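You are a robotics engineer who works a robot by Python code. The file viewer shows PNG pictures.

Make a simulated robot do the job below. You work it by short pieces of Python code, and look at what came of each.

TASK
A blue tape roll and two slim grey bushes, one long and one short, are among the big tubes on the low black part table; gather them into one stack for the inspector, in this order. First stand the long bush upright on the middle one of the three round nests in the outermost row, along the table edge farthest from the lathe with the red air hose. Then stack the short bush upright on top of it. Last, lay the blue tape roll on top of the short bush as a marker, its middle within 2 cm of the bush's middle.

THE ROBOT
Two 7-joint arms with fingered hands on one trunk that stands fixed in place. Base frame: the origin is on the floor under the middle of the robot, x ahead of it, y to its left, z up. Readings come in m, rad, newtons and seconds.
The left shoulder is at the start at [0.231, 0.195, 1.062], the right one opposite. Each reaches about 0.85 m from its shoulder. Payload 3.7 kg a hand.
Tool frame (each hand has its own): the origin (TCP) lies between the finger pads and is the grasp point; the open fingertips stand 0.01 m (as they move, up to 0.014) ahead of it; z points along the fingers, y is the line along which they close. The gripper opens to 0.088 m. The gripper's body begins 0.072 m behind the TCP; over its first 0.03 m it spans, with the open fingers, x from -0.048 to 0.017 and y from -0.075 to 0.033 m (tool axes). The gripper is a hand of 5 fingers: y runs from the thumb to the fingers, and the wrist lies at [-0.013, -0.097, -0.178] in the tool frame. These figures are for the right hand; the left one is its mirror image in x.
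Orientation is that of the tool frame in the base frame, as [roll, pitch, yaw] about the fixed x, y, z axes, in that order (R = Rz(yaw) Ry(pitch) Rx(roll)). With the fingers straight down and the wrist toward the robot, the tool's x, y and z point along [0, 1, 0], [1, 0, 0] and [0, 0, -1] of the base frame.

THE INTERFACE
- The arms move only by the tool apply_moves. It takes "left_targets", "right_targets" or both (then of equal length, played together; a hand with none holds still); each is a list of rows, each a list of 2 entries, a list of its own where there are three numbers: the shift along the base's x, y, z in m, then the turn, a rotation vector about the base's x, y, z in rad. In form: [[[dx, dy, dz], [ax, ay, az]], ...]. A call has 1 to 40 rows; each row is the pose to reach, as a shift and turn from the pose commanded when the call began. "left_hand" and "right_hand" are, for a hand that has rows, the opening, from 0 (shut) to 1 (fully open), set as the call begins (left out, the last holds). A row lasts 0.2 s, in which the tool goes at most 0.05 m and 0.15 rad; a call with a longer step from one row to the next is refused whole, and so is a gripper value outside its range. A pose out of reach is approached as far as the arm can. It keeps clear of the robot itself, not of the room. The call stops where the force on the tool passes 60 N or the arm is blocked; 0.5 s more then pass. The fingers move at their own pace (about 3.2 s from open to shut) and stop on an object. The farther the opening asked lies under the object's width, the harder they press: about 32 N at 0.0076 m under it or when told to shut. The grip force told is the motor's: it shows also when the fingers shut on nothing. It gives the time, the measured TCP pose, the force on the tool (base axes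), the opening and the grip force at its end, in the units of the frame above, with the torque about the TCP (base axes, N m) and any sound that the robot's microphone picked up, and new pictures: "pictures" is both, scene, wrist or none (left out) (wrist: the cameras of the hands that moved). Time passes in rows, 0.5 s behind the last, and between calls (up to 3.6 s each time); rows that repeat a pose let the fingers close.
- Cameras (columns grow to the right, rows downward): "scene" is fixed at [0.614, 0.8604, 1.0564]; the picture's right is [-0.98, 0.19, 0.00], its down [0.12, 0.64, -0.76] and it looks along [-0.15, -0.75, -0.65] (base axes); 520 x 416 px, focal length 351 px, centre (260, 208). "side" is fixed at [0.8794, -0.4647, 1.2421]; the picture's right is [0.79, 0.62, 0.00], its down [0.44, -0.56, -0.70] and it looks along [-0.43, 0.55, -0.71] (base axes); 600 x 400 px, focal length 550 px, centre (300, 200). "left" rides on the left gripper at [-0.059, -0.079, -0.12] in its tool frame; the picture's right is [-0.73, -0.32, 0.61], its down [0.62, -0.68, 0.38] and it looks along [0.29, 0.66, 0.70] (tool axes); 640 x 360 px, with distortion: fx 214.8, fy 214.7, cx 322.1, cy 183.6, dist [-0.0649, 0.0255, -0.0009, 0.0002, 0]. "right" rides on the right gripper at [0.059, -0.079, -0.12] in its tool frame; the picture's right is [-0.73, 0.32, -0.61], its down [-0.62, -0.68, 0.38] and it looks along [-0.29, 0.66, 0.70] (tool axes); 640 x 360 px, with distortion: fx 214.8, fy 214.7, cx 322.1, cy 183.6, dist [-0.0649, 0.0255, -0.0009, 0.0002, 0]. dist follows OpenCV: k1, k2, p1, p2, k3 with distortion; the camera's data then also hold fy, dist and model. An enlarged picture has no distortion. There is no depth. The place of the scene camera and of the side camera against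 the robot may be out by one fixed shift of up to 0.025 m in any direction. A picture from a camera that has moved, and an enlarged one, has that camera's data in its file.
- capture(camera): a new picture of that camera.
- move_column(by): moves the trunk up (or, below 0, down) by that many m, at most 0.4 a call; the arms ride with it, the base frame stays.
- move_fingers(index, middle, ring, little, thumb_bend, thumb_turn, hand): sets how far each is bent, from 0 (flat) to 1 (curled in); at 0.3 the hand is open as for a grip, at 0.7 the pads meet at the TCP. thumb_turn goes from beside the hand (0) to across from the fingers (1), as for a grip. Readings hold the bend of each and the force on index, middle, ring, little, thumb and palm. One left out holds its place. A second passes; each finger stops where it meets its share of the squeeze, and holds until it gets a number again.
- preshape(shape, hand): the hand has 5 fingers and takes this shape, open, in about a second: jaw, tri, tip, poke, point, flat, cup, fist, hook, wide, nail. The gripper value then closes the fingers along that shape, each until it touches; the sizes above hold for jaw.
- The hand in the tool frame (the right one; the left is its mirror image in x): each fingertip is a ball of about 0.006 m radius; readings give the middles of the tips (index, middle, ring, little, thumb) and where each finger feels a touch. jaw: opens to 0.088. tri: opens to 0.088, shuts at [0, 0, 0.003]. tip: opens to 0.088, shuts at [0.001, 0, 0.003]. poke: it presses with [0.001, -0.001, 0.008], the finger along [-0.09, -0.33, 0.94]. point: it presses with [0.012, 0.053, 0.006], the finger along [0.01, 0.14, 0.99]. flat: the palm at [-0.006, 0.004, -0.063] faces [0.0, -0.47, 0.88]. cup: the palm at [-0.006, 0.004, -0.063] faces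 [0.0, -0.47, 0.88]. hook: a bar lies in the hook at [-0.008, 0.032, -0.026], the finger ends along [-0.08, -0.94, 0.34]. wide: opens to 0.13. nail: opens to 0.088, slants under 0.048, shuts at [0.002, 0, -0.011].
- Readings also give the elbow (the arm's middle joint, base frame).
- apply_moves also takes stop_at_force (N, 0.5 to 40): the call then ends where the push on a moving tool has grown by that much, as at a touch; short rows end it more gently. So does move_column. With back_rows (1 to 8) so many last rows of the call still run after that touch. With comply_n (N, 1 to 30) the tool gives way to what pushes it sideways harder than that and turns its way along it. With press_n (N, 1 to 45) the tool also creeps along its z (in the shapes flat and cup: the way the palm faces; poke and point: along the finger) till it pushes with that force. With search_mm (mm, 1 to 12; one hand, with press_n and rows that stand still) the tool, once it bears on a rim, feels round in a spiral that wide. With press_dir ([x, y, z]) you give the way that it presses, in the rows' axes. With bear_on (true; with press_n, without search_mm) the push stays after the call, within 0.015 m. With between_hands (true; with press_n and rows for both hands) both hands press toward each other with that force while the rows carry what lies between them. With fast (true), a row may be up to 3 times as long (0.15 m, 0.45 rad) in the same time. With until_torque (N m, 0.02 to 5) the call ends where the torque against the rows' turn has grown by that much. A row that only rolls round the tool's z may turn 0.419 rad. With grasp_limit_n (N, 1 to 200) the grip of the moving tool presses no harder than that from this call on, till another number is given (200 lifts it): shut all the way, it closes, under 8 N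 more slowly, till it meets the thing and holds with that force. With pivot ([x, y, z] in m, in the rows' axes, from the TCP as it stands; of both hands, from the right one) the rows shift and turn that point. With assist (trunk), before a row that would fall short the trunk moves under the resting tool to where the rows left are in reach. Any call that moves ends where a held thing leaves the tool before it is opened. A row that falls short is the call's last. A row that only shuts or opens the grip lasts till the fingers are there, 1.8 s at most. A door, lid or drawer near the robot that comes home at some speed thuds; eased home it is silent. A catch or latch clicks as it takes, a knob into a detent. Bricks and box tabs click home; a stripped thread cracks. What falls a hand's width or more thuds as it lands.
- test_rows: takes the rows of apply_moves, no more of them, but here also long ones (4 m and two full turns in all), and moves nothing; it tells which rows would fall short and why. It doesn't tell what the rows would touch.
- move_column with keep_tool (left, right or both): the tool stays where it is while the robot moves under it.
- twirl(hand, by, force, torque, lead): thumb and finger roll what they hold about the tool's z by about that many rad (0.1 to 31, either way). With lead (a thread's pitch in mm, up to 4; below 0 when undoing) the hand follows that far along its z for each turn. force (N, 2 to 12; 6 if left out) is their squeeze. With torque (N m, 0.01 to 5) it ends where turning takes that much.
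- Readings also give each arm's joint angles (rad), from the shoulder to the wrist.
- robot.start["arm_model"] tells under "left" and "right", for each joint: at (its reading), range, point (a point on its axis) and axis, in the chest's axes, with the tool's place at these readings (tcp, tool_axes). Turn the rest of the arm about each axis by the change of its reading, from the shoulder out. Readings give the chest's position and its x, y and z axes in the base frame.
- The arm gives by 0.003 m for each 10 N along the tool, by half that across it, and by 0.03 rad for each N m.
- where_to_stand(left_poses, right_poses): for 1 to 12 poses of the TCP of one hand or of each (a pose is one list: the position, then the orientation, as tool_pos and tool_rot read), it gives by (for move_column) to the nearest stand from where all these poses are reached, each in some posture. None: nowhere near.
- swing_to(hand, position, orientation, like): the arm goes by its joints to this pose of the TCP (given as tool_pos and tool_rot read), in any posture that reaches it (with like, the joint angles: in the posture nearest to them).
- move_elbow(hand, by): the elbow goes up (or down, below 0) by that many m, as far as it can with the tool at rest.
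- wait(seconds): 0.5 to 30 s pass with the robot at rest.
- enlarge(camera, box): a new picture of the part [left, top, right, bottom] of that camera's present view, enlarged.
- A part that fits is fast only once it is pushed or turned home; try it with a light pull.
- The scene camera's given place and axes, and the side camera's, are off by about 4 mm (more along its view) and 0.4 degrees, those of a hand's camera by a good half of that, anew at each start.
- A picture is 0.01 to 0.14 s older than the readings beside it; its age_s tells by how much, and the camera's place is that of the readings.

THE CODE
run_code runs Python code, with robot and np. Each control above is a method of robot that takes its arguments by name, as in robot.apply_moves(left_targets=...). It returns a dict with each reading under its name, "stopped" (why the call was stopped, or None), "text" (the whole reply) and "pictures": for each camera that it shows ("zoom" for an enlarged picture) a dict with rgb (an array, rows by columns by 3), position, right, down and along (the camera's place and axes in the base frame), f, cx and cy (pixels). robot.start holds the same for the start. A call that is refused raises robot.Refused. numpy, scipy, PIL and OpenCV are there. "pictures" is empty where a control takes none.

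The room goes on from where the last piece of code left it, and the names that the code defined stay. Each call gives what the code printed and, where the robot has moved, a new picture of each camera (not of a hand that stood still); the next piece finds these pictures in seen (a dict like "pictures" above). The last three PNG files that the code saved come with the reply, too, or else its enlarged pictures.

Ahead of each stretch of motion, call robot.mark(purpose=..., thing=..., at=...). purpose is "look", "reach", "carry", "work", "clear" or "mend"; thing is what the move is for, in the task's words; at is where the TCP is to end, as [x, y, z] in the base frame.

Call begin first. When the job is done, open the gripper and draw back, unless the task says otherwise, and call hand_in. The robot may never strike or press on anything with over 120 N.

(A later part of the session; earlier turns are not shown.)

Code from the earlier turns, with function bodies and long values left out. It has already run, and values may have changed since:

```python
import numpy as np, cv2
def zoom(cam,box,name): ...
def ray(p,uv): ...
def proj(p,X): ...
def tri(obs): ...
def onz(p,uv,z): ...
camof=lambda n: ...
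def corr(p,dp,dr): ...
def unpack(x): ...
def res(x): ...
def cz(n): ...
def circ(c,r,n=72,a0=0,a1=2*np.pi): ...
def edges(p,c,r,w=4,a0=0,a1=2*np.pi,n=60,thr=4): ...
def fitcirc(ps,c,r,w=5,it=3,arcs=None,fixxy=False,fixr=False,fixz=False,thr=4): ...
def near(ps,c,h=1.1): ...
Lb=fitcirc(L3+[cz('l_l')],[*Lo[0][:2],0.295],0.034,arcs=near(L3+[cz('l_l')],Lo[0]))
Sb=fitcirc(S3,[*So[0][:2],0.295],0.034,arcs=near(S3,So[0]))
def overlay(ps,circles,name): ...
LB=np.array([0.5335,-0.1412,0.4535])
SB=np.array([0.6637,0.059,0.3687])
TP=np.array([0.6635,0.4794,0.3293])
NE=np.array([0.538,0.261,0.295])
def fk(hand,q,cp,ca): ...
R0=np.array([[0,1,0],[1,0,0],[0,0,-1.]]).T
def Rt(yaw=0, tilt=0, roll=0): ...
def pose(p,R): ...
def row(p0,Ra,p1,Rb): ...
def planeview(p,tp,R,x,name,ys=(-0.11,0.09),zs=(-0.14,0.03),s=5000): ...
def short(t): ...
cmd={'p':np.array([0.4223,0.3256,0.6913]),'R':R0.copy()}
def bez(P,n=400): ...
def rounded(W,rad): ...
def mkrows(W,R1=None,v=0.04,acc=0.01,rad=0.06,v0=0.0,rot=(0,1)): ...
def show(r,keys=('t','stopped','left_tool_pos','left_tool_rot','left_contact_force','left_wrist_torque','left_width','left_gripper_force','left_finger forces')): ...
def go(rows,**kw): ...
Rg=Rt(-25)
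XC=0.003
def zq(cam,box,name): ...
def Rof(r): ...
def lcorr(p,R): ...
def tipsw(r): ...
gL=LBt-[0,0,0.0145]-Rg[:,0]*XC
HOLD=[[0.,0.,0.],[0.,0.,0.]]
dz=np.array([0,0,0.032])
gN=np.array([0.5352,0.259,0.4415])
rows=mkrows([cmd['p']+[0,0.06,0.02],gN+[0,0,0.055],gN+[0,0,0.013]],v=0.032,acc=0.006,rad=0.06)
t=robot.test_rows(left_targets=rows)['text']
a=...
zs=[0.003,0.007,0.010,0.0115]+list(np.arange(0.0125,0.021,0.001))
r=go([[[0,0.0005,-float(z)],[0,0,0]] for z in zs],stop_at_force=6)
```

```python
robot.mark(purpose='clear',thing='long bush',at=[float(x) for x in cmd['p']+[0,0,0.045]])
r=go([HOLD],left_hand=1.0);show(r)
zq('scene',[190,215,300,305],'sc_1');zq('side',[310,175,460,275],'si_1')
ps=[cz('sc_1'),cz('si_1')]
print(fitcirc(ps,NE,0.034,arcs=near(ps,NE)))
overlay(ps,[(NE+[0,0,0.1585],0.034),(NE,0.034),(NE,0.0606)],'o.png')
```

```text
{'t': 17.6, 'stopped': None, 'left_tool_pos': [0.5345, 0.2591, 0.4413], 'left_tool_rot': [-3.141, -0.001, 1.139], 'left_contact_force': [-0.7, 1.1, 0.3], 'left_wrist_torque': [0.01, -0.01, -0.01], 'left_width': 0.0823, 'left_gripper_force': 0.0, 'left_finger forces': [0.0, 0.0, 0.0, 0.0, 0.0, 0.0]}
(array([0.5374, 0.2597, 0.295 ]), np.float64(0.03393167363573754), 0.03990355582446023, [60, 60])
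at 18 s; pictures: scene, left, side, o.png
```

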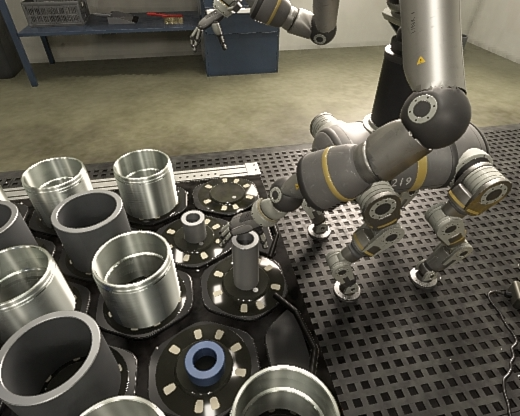

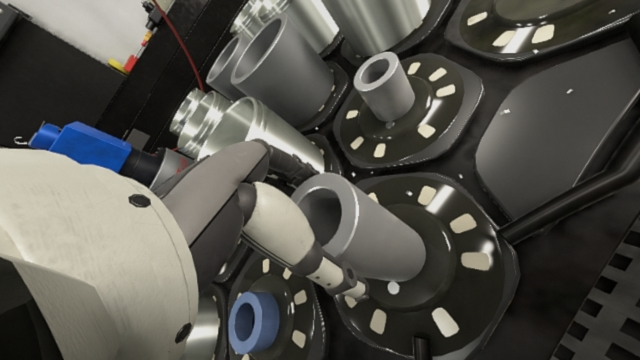

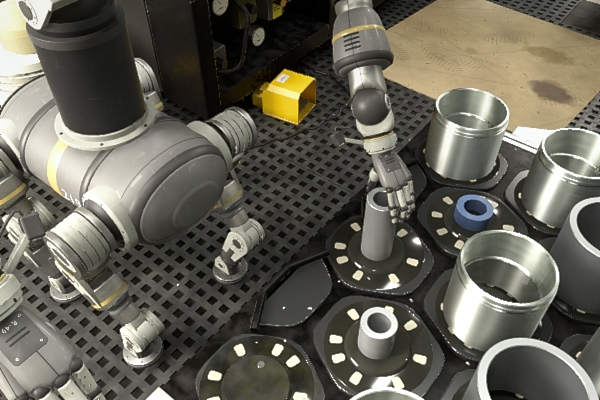

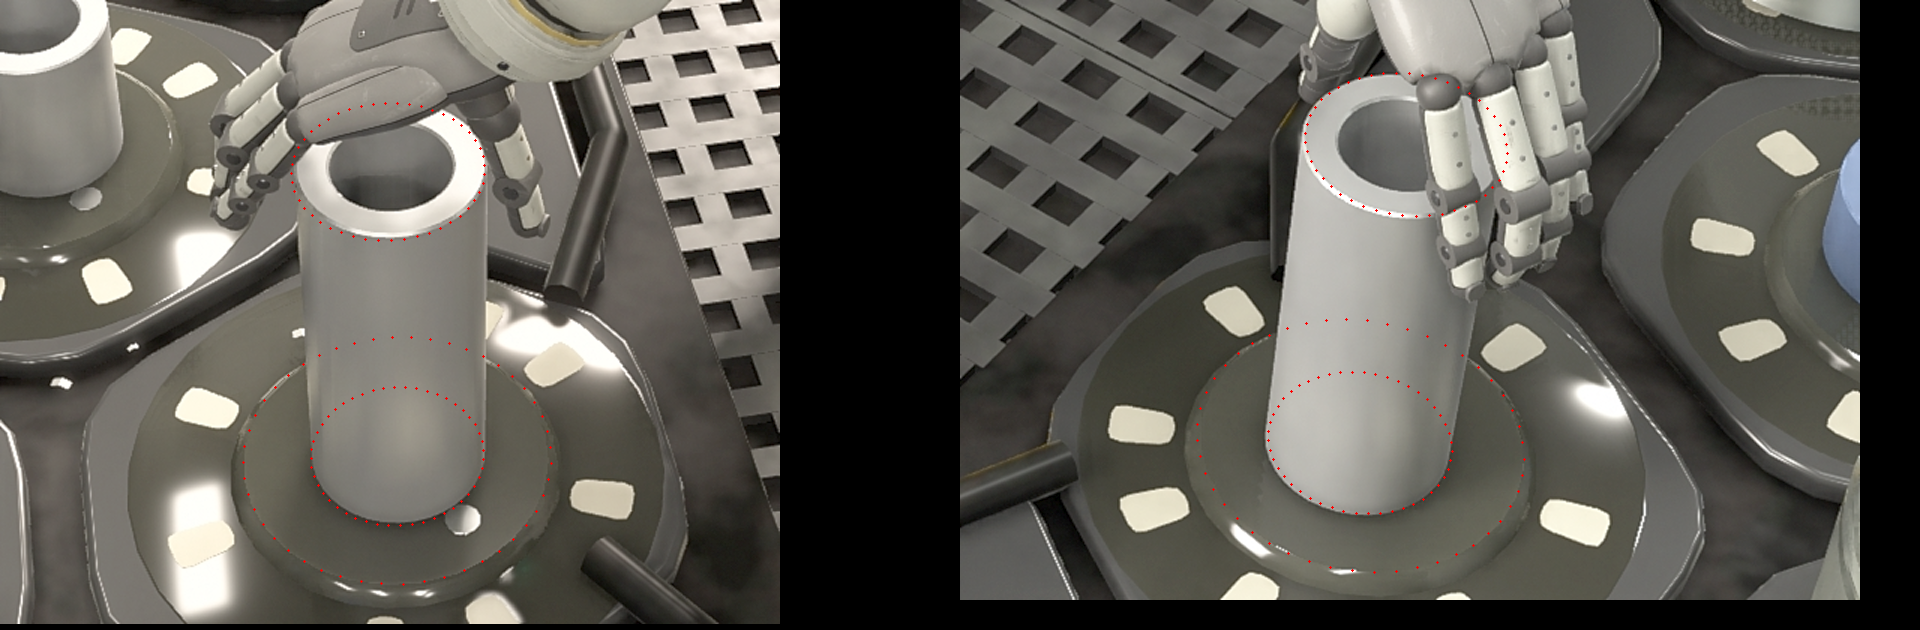

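```python
gS=np.array([0.6600,0.0578,0.3550])
robot.mark(purpose='reach',thing='short bush',at=[float(x) for x in gS])
rows=mkrows([cmd['p']+[0,0,0.035],cmd['p']+[0.005,-0.008,0.07],gS+[0,0,0.118]],v=0.04,acc=0.008,rad=0.05)
t=robot.test_rows(left_targets=rows)['text'];print(len(rows),t);print(np.array(rows)[:6,0])
if t.startswith('every'):
    r=go(rows,left_hand=1.0);show(r)
    if r['stopped'] is None:
        r=robot.move_column(by=-0.075);print(r['text'])
        cmd['p']=cmd['p']+[0,0,-0.075];print(cmd['p'])
        a=zq('left',[280,170,470,310],'l_1');zq('scene',[150,170,270,260],'sc_1');zq('side',[320,270,450,370],'si_1')
        p=lcorr(a,Rof(r));print(fitcirc([p],SB,0.034,w=10,it=4,fixr=True),fitcirc([p],SB,0.0222,w=10,it=4,fixr=True))
        overlay([p,cz('sc_1'),cz('si_1')],[(SB,0.034),(SB,0.022)]+[(t,0.0004) for t in tipsw(r)],'o.png')
```

```text
13 every row is in reach
left fingertips at the last pose, as now bent (base frame): [[0.703, 0.033, 0.472], [0.709, 0.045, 0.471], [0.715, 0.058, 0.474], [0.718, 0.071, 0.49], [0.614, 0.079, 0.473]]
[[ 0.      0.      0.0037]
 [ 0.     -0.      0.0146]
 [ 0.0006 -0.001   0.0329]
 [ 0.0039 -0.0063  0.0574]
 [ 0.0204 -0.0328  0.0641]
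 [ 0.0396 -0.0635  0.0589]]
{'t': 20.5, 'stopped': None, 'left_tool_pos': [0.6604, 0.0573, 0.4736], 'left_tool_rot': [-3.139, -0.001, 1.139], 'left_contact_force': [-0.4, -0.1, 0.3], 'left_wrist_torque': [0.01, -0.01, 0.0], 'left_width': 0.0823, 'left_gripper_force': 0.0, 'left_finger forces': [0.1, 0.1, 0.0, 0.0, 0.0, 0.0]}
t: 21.3
left_tool_pos: [0.6603, 0.0591, 0.47]
left_tool_rot: [-3.141, -0.001, 1.139]
left_contact_force: [0.4, 0.1, -0.1]
left_wrist_torque: [-0.01, 0.01, 0.01]
left_width: 0.0823
left_gripper_force: 0.0
left_shape: jaw
left_bend: [0.31, 0.3, 0.3, 0.31, 0.35, 0.97]
left_finger forces: [0.0, 0.0, 0.1, 0.0, 0.0, 0.1]
left_fingertips: [[-0.0049, 0.0493, 0.0022], [0.0084, 0.0499, 0.0026], [0.0229, 0.0497, -0.0002], [0.0363, 0.047, -0.0165], [-0.0008, -0.0517, 0.0021]]
left_joint angles: [1.119, 0.424, -1.133, 1.323, 0.213, -0.648, 0.668]
left_elbow: [0.3769, 0.3077, 0.7824]
left hand out of reach, approached as far as the arm can: row 1 (row 1: the arm would meet the robot's body; short by 0.071 m and 0.0 rad)
right_tool_pos: [0.5419, -0.4023, 0.71]
right_tool_rot: [3.142, 0.0, 1.573]
right_contact_force: [-0.3, 0.5, 0.5]
right_wrist_torque: [0.01, 0.03, 0.02]
right_width: 0.0881
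right_gripper_force: 0.0
right_shape: jaw
right_bend: [0.3, 0.3, 0.3, 0.3, 0.3, 0.97]
right_finger forces: [0.0, 0.1, 0.0, 0.0, 0.0, 0.0]
right_fingertips: [[0.005, 0.0487, 0.0018], [-0.0092, 0.051, 0.0027], [-0.0226, 0.0499, 0.0009], [-0.0354, 0.0482, -0.016], [-0.0005, -0.049, 0.0007]]
right_joint angles: [0.368, 0.429, 0.56, 2.182, 0.703, -1.41, -0.161]
right_elbow: [0.1673, -0.3491, 0.7718]
trunk travel left (down, up): [-0.088, 0.328]
chest position: [0.2174, -0.0011, 1.0721]
chest axes: [[0.7797, 0.0, -0.6261], [0.0, 1.0, 0.0], [0.6261, 0.0, 0.7797]]
[0.66   0.0578 0.398 ]
(array([0.6641, 0.0594, 0.3662]), np.float64(0.033999999782960096), 0.08371694497277815, [60]) (array([0.6653, 0.0596, 0.3634]), np.float64(0.02219999991077417), 0.008253200135014196, [60])
at 21 s; pictures: scene, right, left, side, o.png
```

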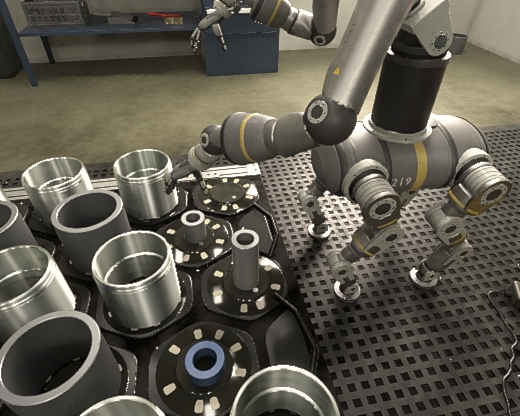

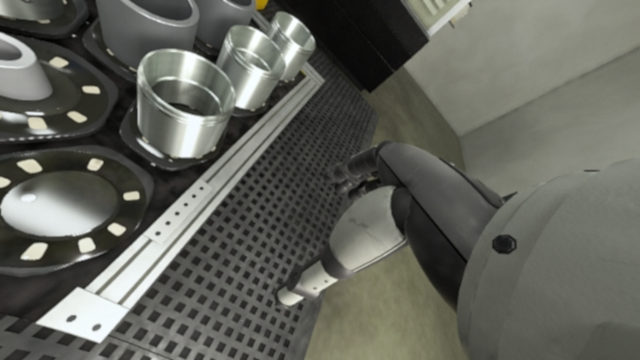

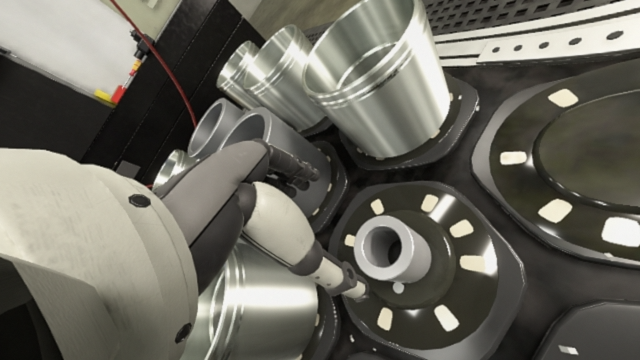

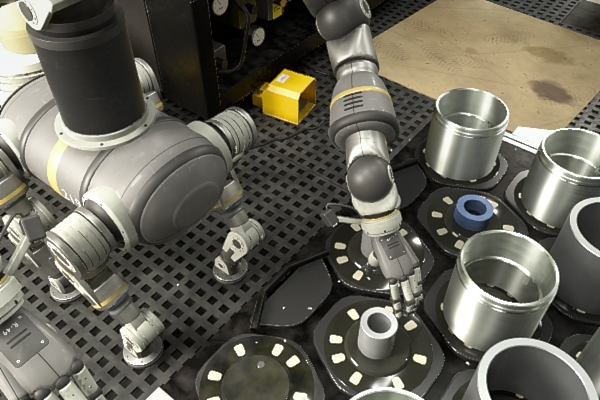

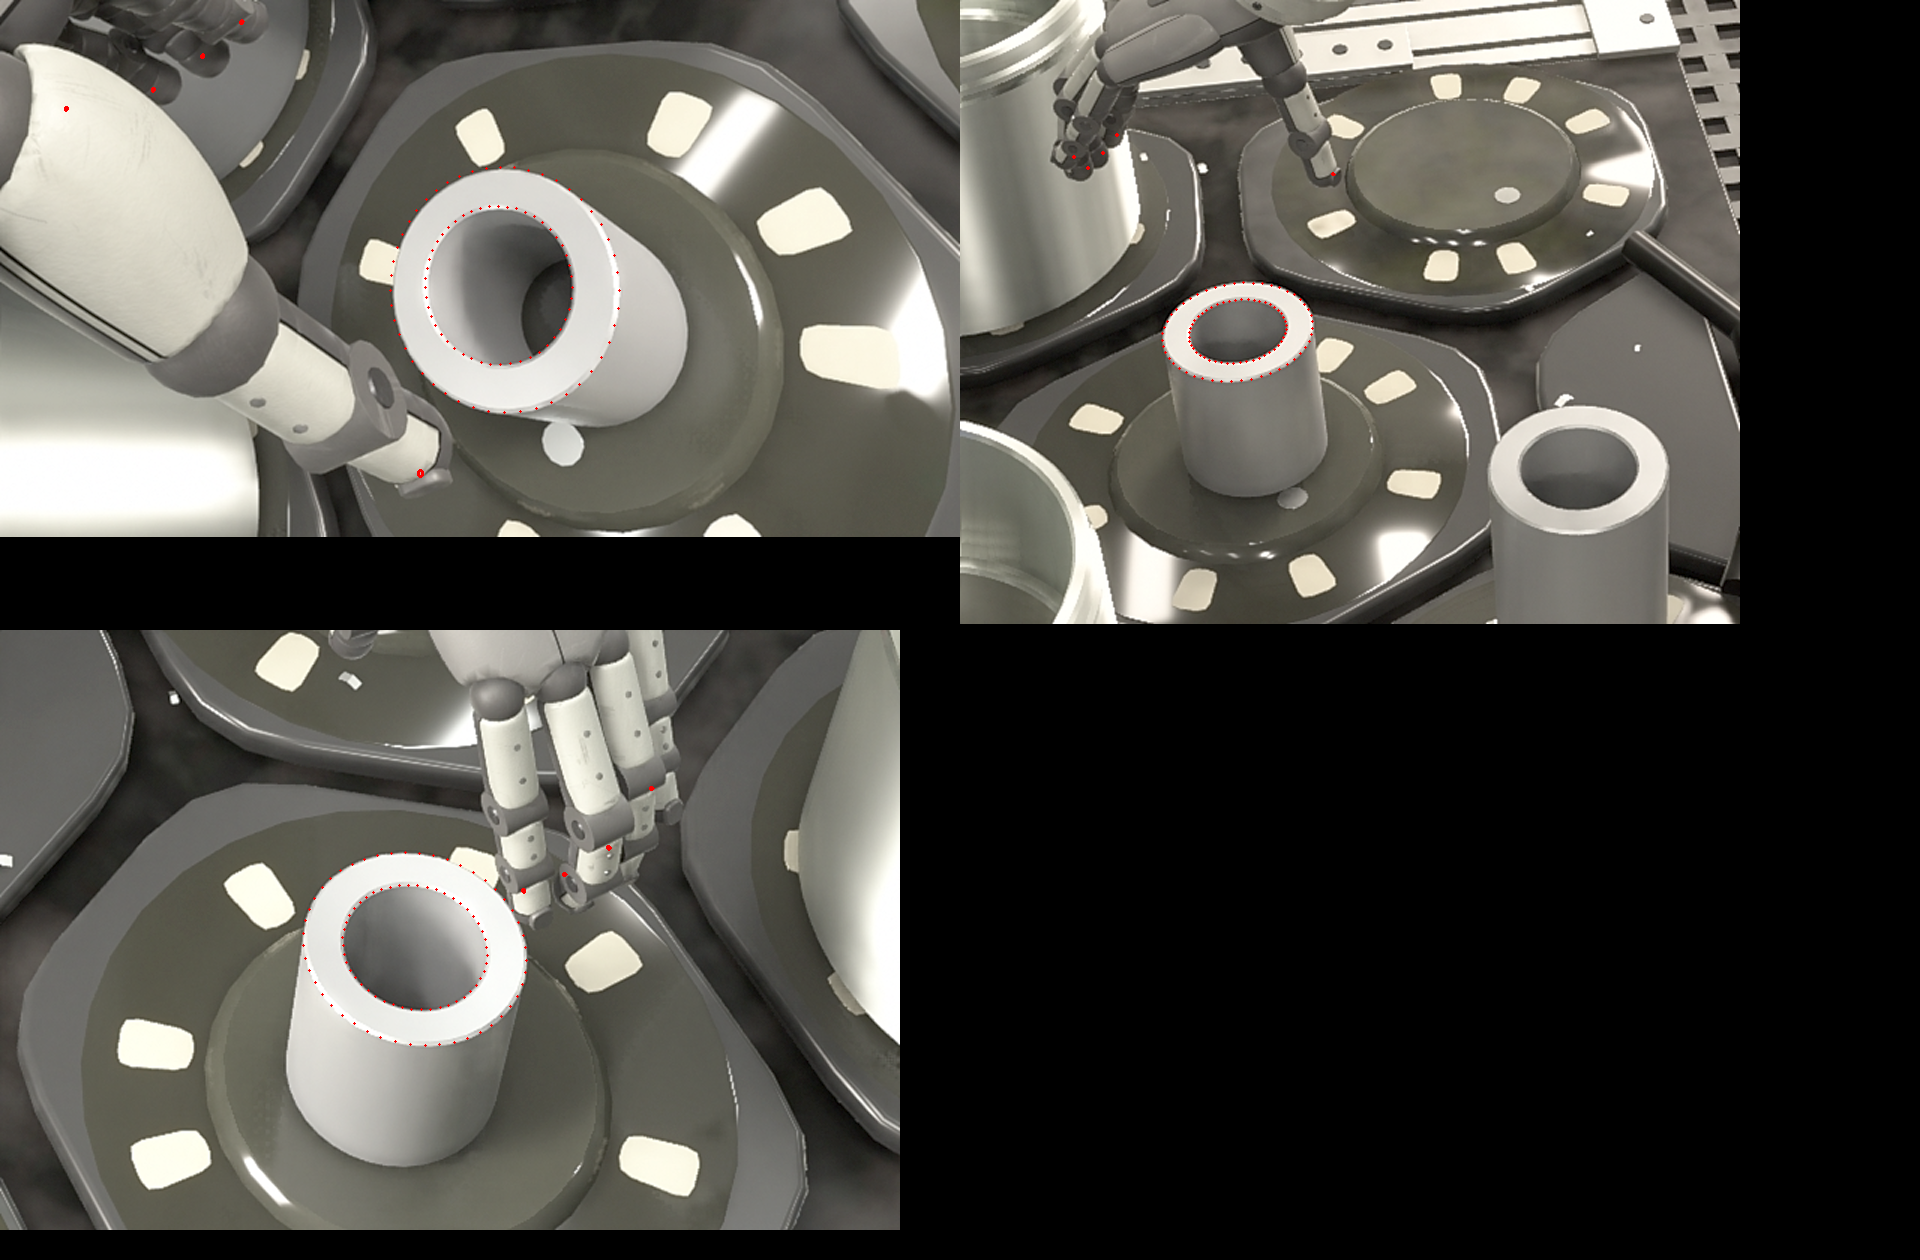

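```python
last=r
print(r['stopped'])
t=robot.test_rows(left_targets=[HOLD]);print(t['text']);print(tipsw(r))
cmd['p']=np.array([0.66,0.0578,0.4695])
print(robot.test_rows(left_targets=[[[0,0,-z],[0,0,0]] for z in [0.02,0.04,0.06,0.08,0.1,0.11,0.115,0.12,0.125,0.13,0.14]])['text'])
for y in [-25,0,30]:
    print(y,short(robot.test_rows(left_targets=[row(cmd['p'],Rg,TP+[0,0,k],Rt(y)) for k in [0.2,0.02]])['text']))
for h in ['left','right']:
    p,R,pp=fk(h,r[h+'_joint angles'],np.array(r['chest position']),r['chest axes']);print(p,'\n',pp)
print(robot.where_to_stand(left_poses=[pose(gS,Rg)])['text'],robot.where_to_stand(left_poses=[pose(TP,Rt(30))])['text'])
```

```text
None
every row is in reach
left fingertips at the last pose, as now bent (base frame): [[0.703, 0.033, 0.468], [0.709, 0.045, 0.467], [0.715, 0.058, 0.47], [0.718, 0.071, 0.486], [0.614, 0.079, 0.469]]
[[0.703  0.034  0.4678]
 [0.7091 0.0458 0.4674]
 [0.715  0.0591 0.4702]
 [0.7182 0.0724 0.4865]
 [0.613  0.08   0.4679]]
left hand would fall short: row 10, 11 (row 10: the arm is stretched; short by 0.004 m and 0.0 rad; no clear posture reaches the last pose from here; with assist the robot looks for a place from which the rows are in reach)
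left fingertips at the last pose, as now bent (base frame): [[0.703, 0.033, 0.328], [0.709, 0.045, 0.327], [0.715, 0.058, 0.33], [0.718, 0.071, 0.346], [0.614, 0.079, 0.329]]
-25 left  row 2 (row 2: the arm is stretched; short by 0.107 m and 0.0 rad; no clear posture reaches the last pose from here; )
0 left  row 2 (row 2: the arm is stretched; short by 0.067 m and 0.0 rad; no clear posture reaches the last pose from here; )
30 left  row 2 (row 2: the arm is stretched; short by 0.044 m and 0.0 rad; no clear posture reaches the last pose from here; )
[0.66   0.0573 0.4718] 
 [[0.233  0.1239 1.0596]
 [0.233  0.1939 1.0596]
 [0.272  0.235  0.9773]
 [0.3791 0.3061 0.7808]
 [0.4476 0.2554 0.7234]
 [0.5775 0.1093 0.6497]
 [0.6076 0.0954 0.6058]]
[ 0.5411 -0.403   0.711 ] 
 [[ 0.233  -0.1261  1.0596]
 [ 0.233  -0.1961  1.0596]
 [ 0.2054 -0.2376  0.9731]
 [ 0.1673 -0.3491  0.7699]
 [ 0.2615 -0.383   0.7928]
 [ 0.4442 -0.4158  0.8887]
 [ 0.4774 -0.4157  0.8448]]
by: None by: None
at 21 s; pictures: scene, side
```

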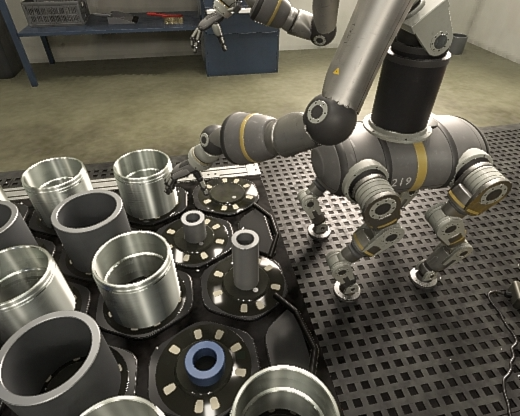

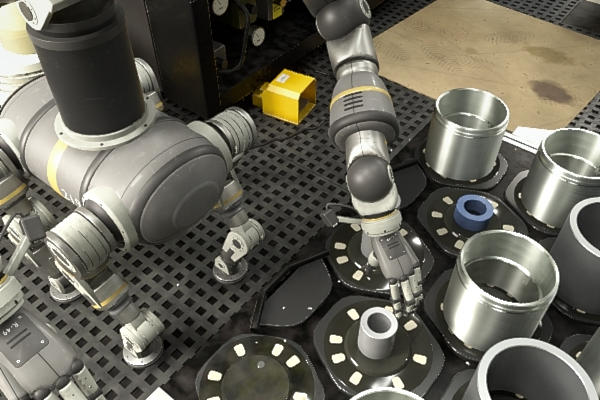

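```python
cmd['p']=np.array([0.66,0.058,0.470])
LT=[row(cmd['p'],Rg,TP+[0,0,k],Rt(30)) for k in [0.2,0.02]]
for d in [[0,0,0],[0.08,0,0],[0,0,-0.1],[0,-0.1,0],[0.1,0,-0.1],[0,0,0.1],[0.0,0.1,0]]:
    t=robot.test_rows(left_targets=LT,right_targets=[[d,[0,0,0]]]*2)['text'];print(d,[l[:230] for l in t.split('\n') if 'fingertips' not in l])
pr=np.array(r['right_tool_pos'])
print(short(robot.test_rows(right_targets=[row(pr,R0,TP*[1,-1,1]+[0,0,k],Rt(-30)) for k in [0.2,0.02]])['text']))
for d in [[-0.02,0,0],[-0.05,0,0],[-0.08,0,0],[0,0,-0.05],[0,0,0.05]]:
    print(d,short(robot.test_rows(right_targets=[[d,[0,0,0]]])['text']),'|',short(robot.test_rows(left_targets=[[d,[0,0,0]]])['text']))
zoom('scene',[180,0,480,200],'sc_body');zoom('side',[0,0,300,400],'si_body')
```

```text
[0, 0, 0] ['left hand would fall short: row 2 (row 2: the arm is stretched; short by 0.045 m and 0.0 rad; no clear posture reaches the last pose from here; with assist the robot looks for a place from which the rows are in reach)']
[0.08, 0, 0] ['left hand would fall short: row 2 (row 2: the arm is stretched; short by 0.045 m and 0.0 rad; no clear posture reaches the last pose from here; with assist the robot looks for a place from which the rows are in reach)']
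[0, 0, -0.1] ['left hand would fall short: row 2 (row 2: the arm is stretched; short by 0.045 m and 0.0 rad; no clear posture reaches the last pose from here; with assist the robot looks for a place from which the rows are in reach)']
[0, -0.1, 0] ['left hand would fall short: row 2 (row 2: the arm is stretched; short by 0.045 m and 0.0 rad; no clear posture reaches the last pose from here; with assist the robot looks for a place from which the rows are in reach)']
[0.1, 0, -0.1] ['left hand would fall short: row 2 (row 2: the arm is stretched; short by 0.045 m and 0.0 rad; no clear posture reaches the last pose from here; with assist the robot looks for a place from which the rows are in reach)']
[0, 0, 0.1] ['left hand would fall short: row 2 (row 2: the arm is stretched; short by 0.045 m and 0.0 rad; no clear posture reaches the last pose from here; with assist the robot looks for a place from which the rows are in reach)']
[0.0, 0.1, 0] ['left hand would fall short: row 2 (row 2: the arm is stretched; short by 0.045 m and 0.0 rad; no clear posture reaches the last pose from here; with assist the robot looks for a place from which the rows are in reach)']
right  row 2 (row 2: the arm is stretched; short by 0.045 m and 0.0 rad; the last pose is in reach with the trunk moved by -0.05 m; )
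[-0.02, 0, 0] every row is in reach | every row is in reach
[-0.05, 0, 0] every row is in reach | every row is in reach
[-0.08, 0, 0] every row is in reach | every row is in reach
[0, 0, -0.05] every row is in reach | every row is in reach
[0, 0, 0.05] every row is in reach | every row is in reach
sc_body {'position': array([0.614 , 0.8604, 1.0564]), 'right': array([-0.9814,  0.1919,  0.    ]), 'down': array([ 0.1244,  0.6364, -0.7612]), 'along': array([-0.1461, -0.7471, -0.6485]), 'f': 609.0, 'cx': 138.7, 'cy': 360.5, 'age_s': 0.085, 'rgb': (416, 520, 3)}
si_body {'position': array([ 0.8794, -0.4647,  1.2421]), 'right': array([0.7852, 0.6193, 0.    ]), 'down': array([ 0.4415, -0.5598, -0.7012]), 'along': array([-0.4342,  0.5506, -0.713 ]), 'f': 549.5, 'cx': 300.0, 'cy': 200.0, 'age_s': 0.11, 'rgb': (400, 600, 3)}
at 21 s; pictures: scene, side, sc_body.png, si_body.png
```

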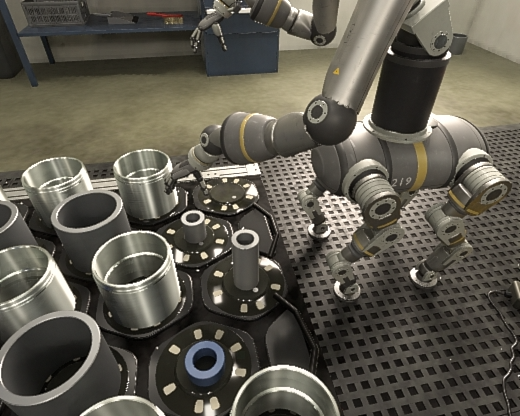

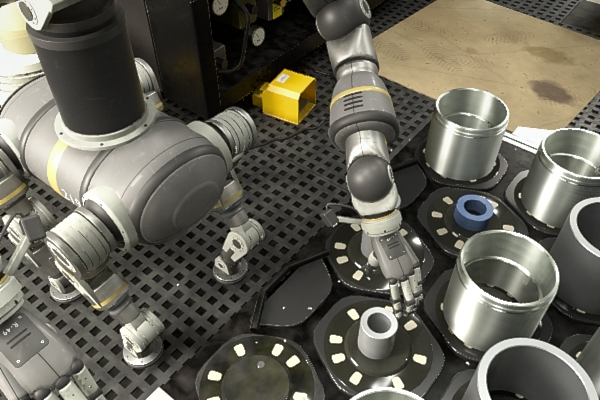

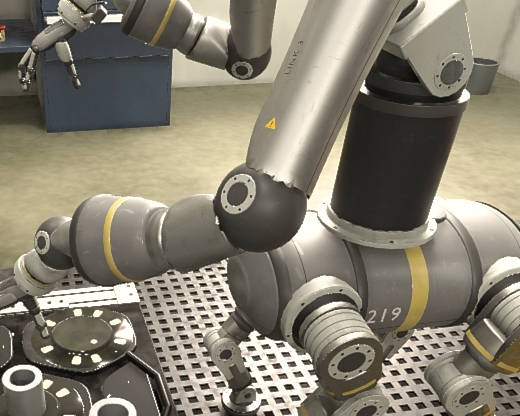

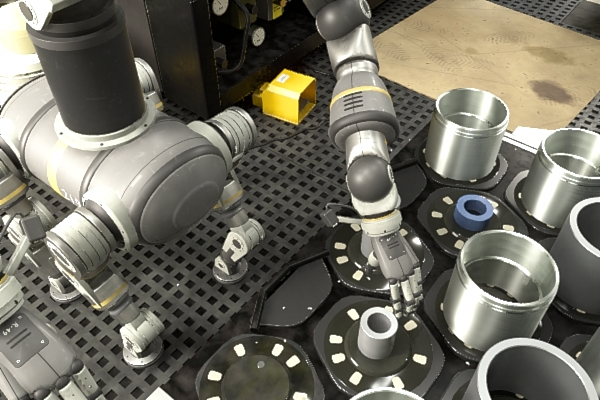

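```python
zoom('scene',[370,0,480,88],'sc_w');zoom('side',[0,0,150,100],'si_w');zoom('scene',[210,0,360,70],'sc_ra')
for hand,sg in [('right',-1),('left',1)]:
    for z in [0.46,0.44,0.42]:
        print(hand,z,robot.where_to_stand(**{hand+'_poses':[pose([TP[0],sg*TP[1],z],Rt(30*sg))]})['text'])
    for z in [1.5,1.7,1.8,1.9]:
        print(hand,z,robot.where_to_stand(**{hand+'_poses':[pose([0.45,sg*0.3,z],Rt(0,120))]})['text'])
```

```text
sc_w {'position': array([0.614 , 0.8604, 1.0564]), 'right': array([-0.9814,  0.1919,  0.    ]), 'down': array([ 0.1244,  0.6364, -0.7612]), 'along': array([-0.1461, -0.7471, -0.6485]), 'f': 1660.9, 'cx': -520.0, 'cy': 983.3, 'age_s': 0.085, 'rgb': (416, 520, 3)}
si_w {'position': array([ 0.8794, -0.4647,  1.2421]), 'right': array([0.7852, 0.6193, 0.    ]), 'down': array([ 0.4415, -0.5598, -0.7012]), 'along': array([-0.4342,  0.5506, -0.713 ]), 'f': 2198.0, 'cx': 1200.0, 'cy': 800.0, 'age_s': 0.11, 'rgb': (400, 600, 3)}
sc_ra {'position': array([0.614 , 0.8604, 1.0564]), 'right': array([-0.9814,  0.1919,  0.    ]), 'down': array([ 0.1244,  0.6364, -0.7612]), 'along': array([-0.1461, -0.7471, -0.6485]), 'f': 1218.0, 'cx': 173.3, 'cy': 721.1, 'age_s': 0.085, 'rgb': (416, 520, 3)}
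right 0.46 by: 0.0
right 0.44 by: 0.0
right 0.42 by: None
right 1.5 by: 0.0
right 1.7 by: 0.0
right 1.8 by: 0.1
right 1.9 by: 0.3
left 0.46 by: 0.0
left 0.44 by: 0.0
left 0.42 by: None
left 1.5 by: 0.0
left 1.7 by: 0.0
left 1.8 by: 0.1
left 1.9 by: 0.1
at 21 s; pictures: scene, side, sc_w.png, si_w.png, sc_ra.png
```

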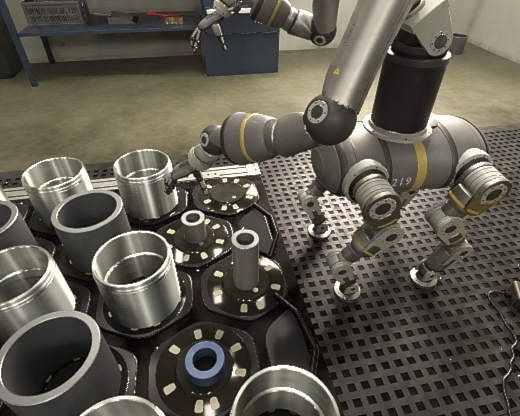

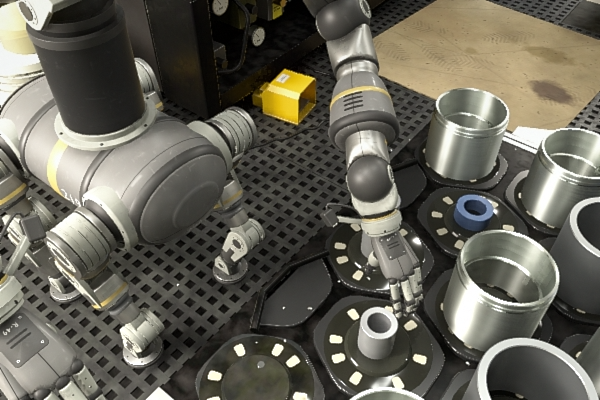

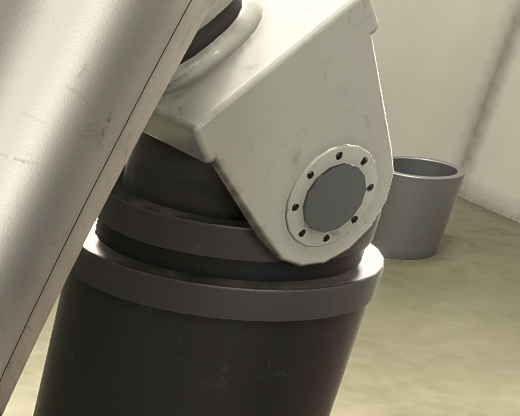

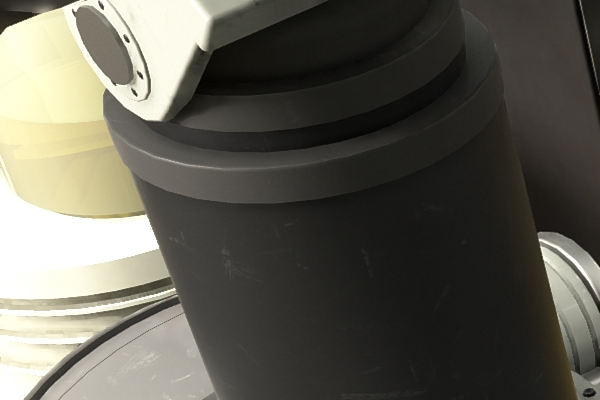

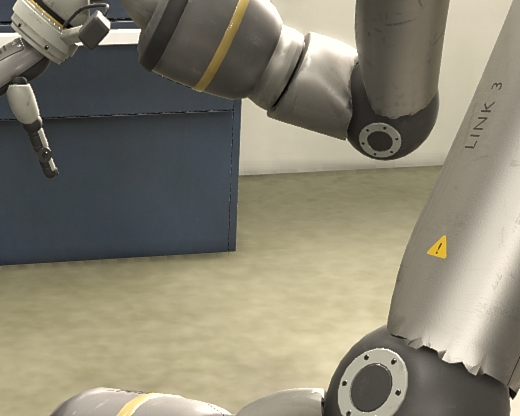

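```python
gS=np.array([0.6600,0.0578,0.3555])
robot.mark(purpose='reach',thing='short bush',at=[float(x) for x in gS])
r=go(mkrows([gS],v=0.025,acc=0.005));show(r);print(r['left_joint angles'])
if r['stopped'] is None and max(r['left_finger forces'])<2 and np.linalg.norm(np.array(r['left_tool_pos'])-gS)<0.004:
    r=go([HOLD]*2,left_hand=0.55);print(r['text'].split('right_tool_pos')[0])
a=zq('left',[250,130,450,310],'l_1');zq('scene',[150,180,250,260],'sc_1');zq('side',[320,280,450,370],'si_1')
overlay([lcorr(a,Rof(r)),cz('sc_1'),cz('si_1')],[(SB,0.034),Sb[:2]],'o.png')
```

```text
{'t': 23.7, 'stopped': None, 'left_tool_pos': [0.6613, 0.058, 0.356], 'left_tool_rot': [-3.141, -0.001, 1.139], 'left_contact_force': [-0.5, 0.1, 0.2], 'left_wrist_torque': [0.0, 0.02, -0.01], 'left_width': 0.0823, 'left_gripper_force': 0.0, 'left_finger forces': [0.0, 0.0, 0.0, 0.0, 0.0, 0.0]}
[1.159, 0.098, -1.166, 0.524, 0.208, -0.159, 0.604]
t: 25.4
left_tool_pos: [0.6615, 0.058, 0.3558]
left_tool_rot: [-3.139, -0.002, 1.137]
left_contact_force: [0.3, -0.1, -0.4]
left_mean force: [-0.34, 0.25, 0.25]
left_wrist_torque: [0.04, -0.01, -0.02]
left_width: 0.0494
left_gripper_force: 9.1
left_shape: jaw
left_bend: [0.41, 0.41, 0.46, 0.47, 0.54, 1.0]
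left_finger forces: [11.2, 5.5, 1.0, 0.1, 17.1, 0.1]
left_fingertips: [[-0.0055, 0.038, 0.0029], [0.009, 0.0376, 0.0022], [0.0236, 0.0315, -0.0007], [0.0363, 0.0333, -0.0107], [-0.0001, -0.0321, 0.0025]]
left_touch: [[-0.0053, 0.0354, 0.0036], [0.0085, 0.0342, 0.003], [0.0202, 0.0296, 0.0006], -, [0.0003, -0.0279, 0.0037]]
left_joint angles: [1.161, 0.096, -1.169, 0.522, 0.211, -0.159, 0.602]
left_elbow: [0.3969, 0.1987, 0.7666]
at 25 s; pictures: scene, left, side, o.png
```

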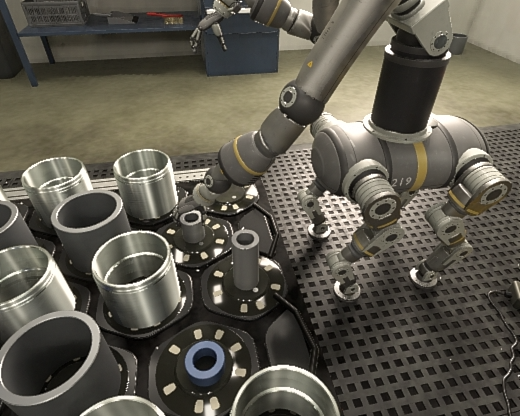

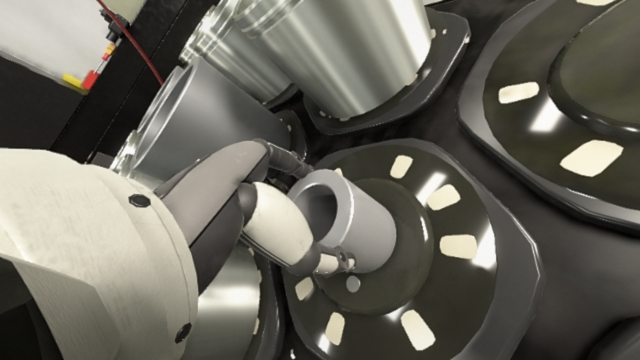

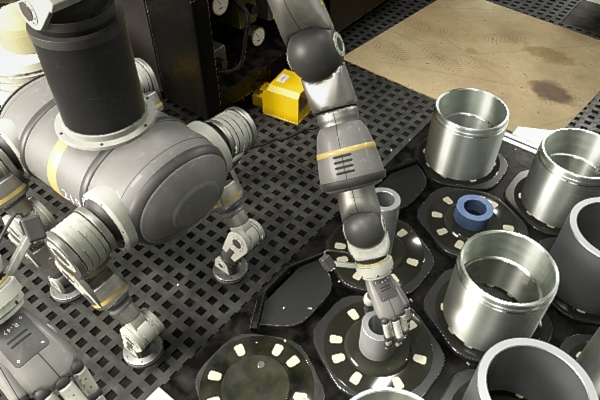

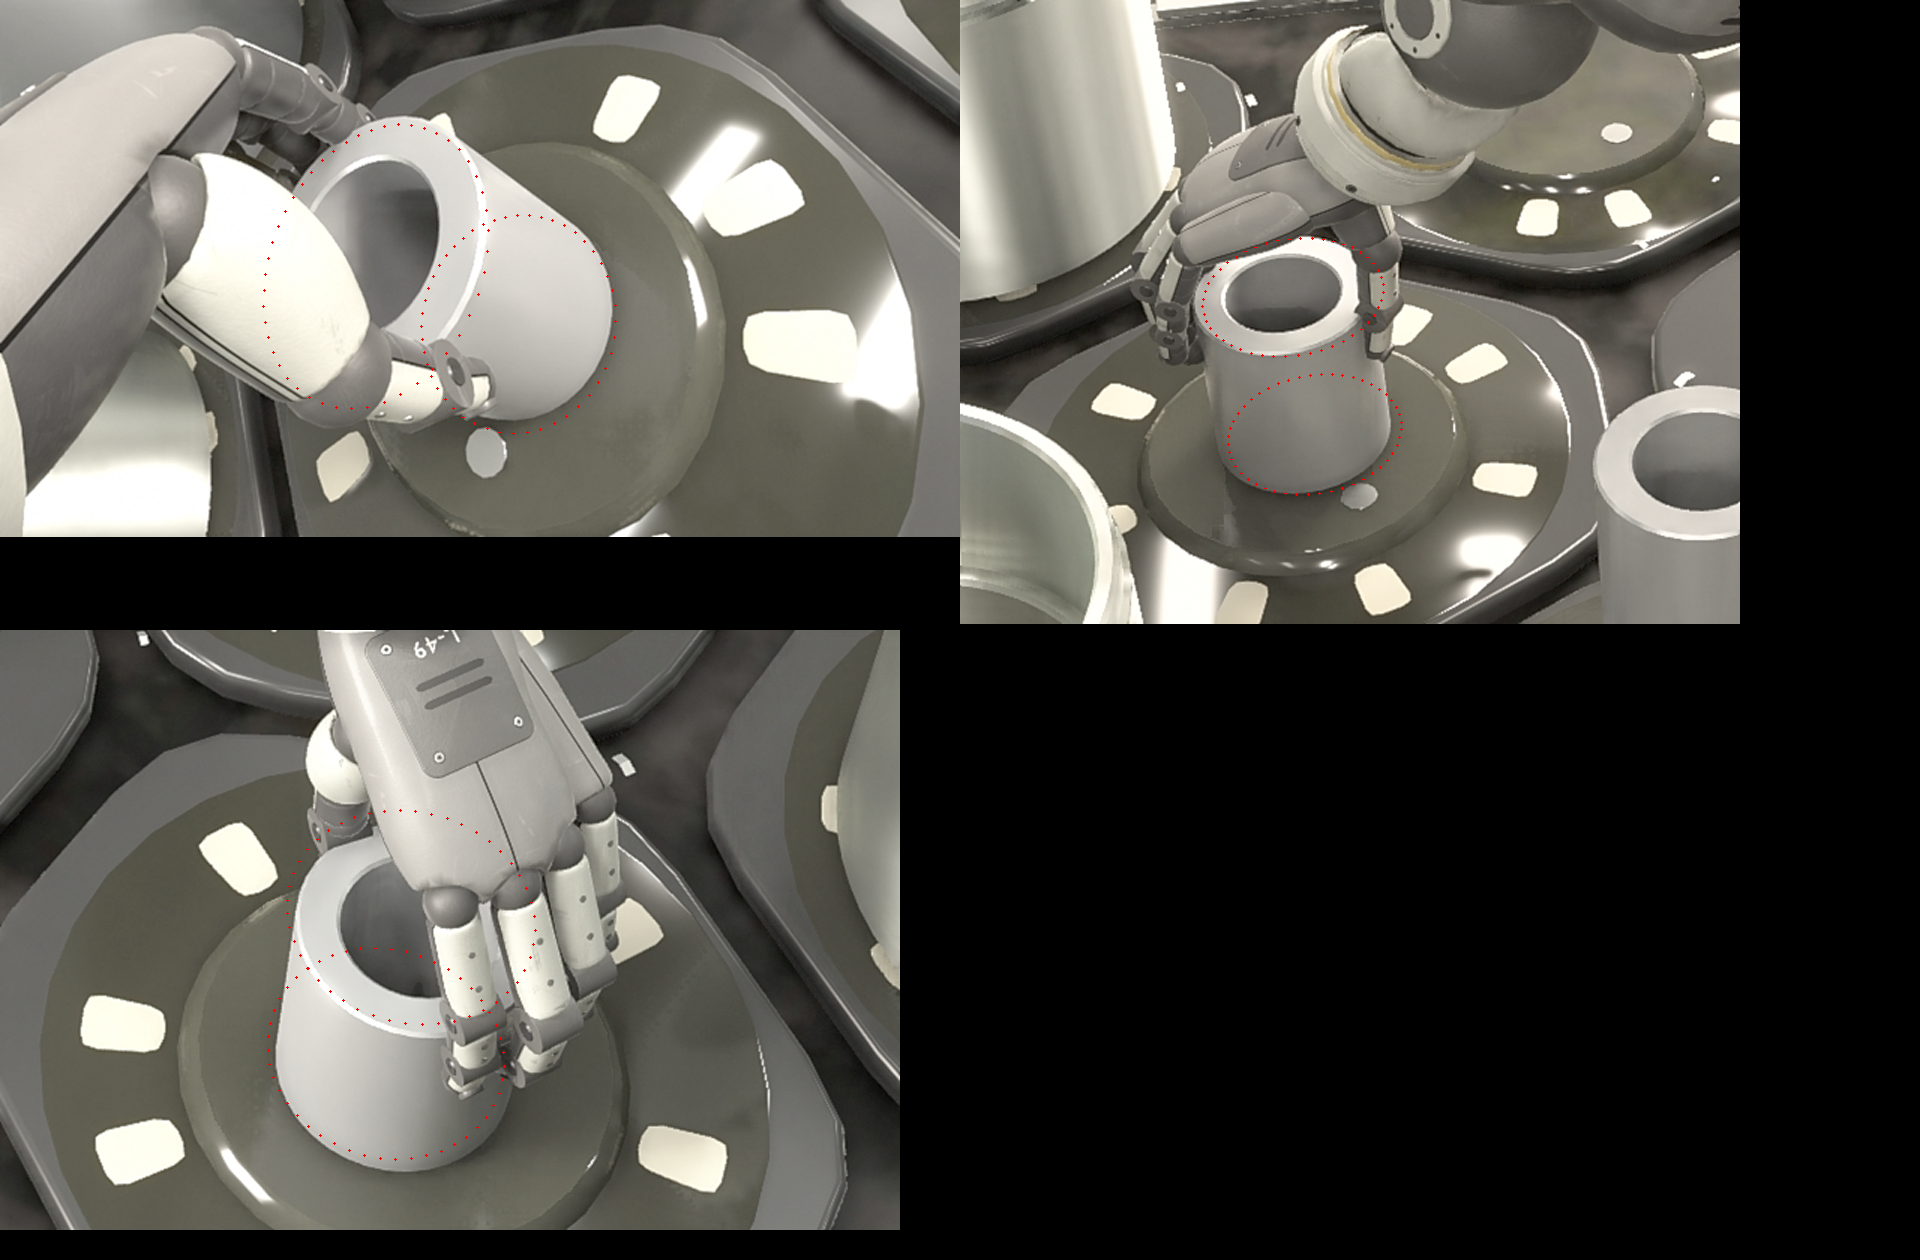

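```python
ps=[cz('sc_1'),cz('si_1')]
b=fitcirc(ps,[0.668,0.058,0.2955],0.034,arcs=near(ps,SB),fixr=True);print(b)
off=b[0]-np.array(r['left_tool_pos']);print(off)
ST=np.array([0.5374,0.2597,0.4535])
pS=ST-off;print(pS)
robot.mark(purpose='carry',thing='short bush',at=[float(x) for x in pS])
rows=mkrows([cmd['p']+[0,0,0.05],[0.615,0.13,0.548],pS+[0,0,0.042],pS+[0,0,0.013]],v=0.035,acc=0.006,rad=0.08)
print(np.array(rows)[:,0]+cmd['p']+off-ST)
t=robot.test_rows(left_targets=rows)['text'];print(len(rows),t)
if t.startswith('every'):
    r=go(rows,left_hand=0.5);show(r);print(r['left_touch'],r['left_joint angles'])
    a=zq('left',[250,130,490,330],'l_1');zq('scene',[200,180,290,260],'sc_1');zq('side',[325,145,445,230],'si_1')
    b=ST+[0,0,0.013]
    overlay([lcorr(a,Rof(r)),cz('sc_1'),cz('si_1')],[(b+[0,0,0.0735],0.034),(b,0.034),(ST,0.034)],'o.png')
```

```text
(array([0.6677, 0.0573, 0.2953]), np.float64(0.033999999598564035), 0.06747066604373408, [60, 60])
[ 0.0062 -0.0007 -0.0605]
[0.5312 0.2604 0.514 ]
[[ 0.1288 -0.2026 -0.1557]
 [ 0.1288 -0.2026 -0.1471]
 [ 0.1284 -0.2019 -0.1329]
 [ 0.1259 -0.198  -0.1135]
 [ 0.1211 -0.1901 -0.0895]
 [ 0.1137 -0.1783 -0.0614]
 [ 0.1048 -0.1641 -0.0326]
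 [ 0.0942 -0.1472 -0.0061]
 [ 0.0807 -0.1258  0.0155]
 [ 0.0647 -0.1007  0.0301]
 [ 0.0472 -0.0734  0.0372]
 [ 0.0302 -0.047   0.0386]
 [ 0.0163 -0.0254  0.0376]
 [ 0.0058 -0.009   0.0334]
 [ 0.0002 -0.0003  0.0244]
 [ 0.      0.      0.0159]
 [ 0.      0.      0.013 ]]
17 every row is in reach
left fingertips at the last pose, as now bent (base frame): [[0.564, 0.24, 0.524], [0.57, 0.253, 0.524], [0.57, 0.268, 0.527], [0.577, 0.279, 0.537], [0.502, 0.274, 0.524]]
{'t': 29.3, 'stopped': None, 'left_tool_pos': [0.5315, 0.2604, 0.5267], 'left_tool_rot': [-3.139, -0.001, 1.139], 'left_contact_force': [-0.1, -0.2, -4.0], 'left_wrist_torque': [0.03, 0.03, -0.02], 'left_width': 0.0493, 'left_gripper_force': 22.6, 'left_finger forces': [14.4, 7.9, 2.7, 0.0, 24.2, 0.0]}
[[-0.005, 0.0338, 0.0031], [0.0091, 0.0333, 0.003], [0.0204, 0.0282, 0.0001], None, [-0.0003, -0.0292, 0.0034]] [0.773, 1.101, -0.993, 1.862, 0.192, -0.461, 0.806]
at 29 s; pictures: scene, left, side, o.png
```

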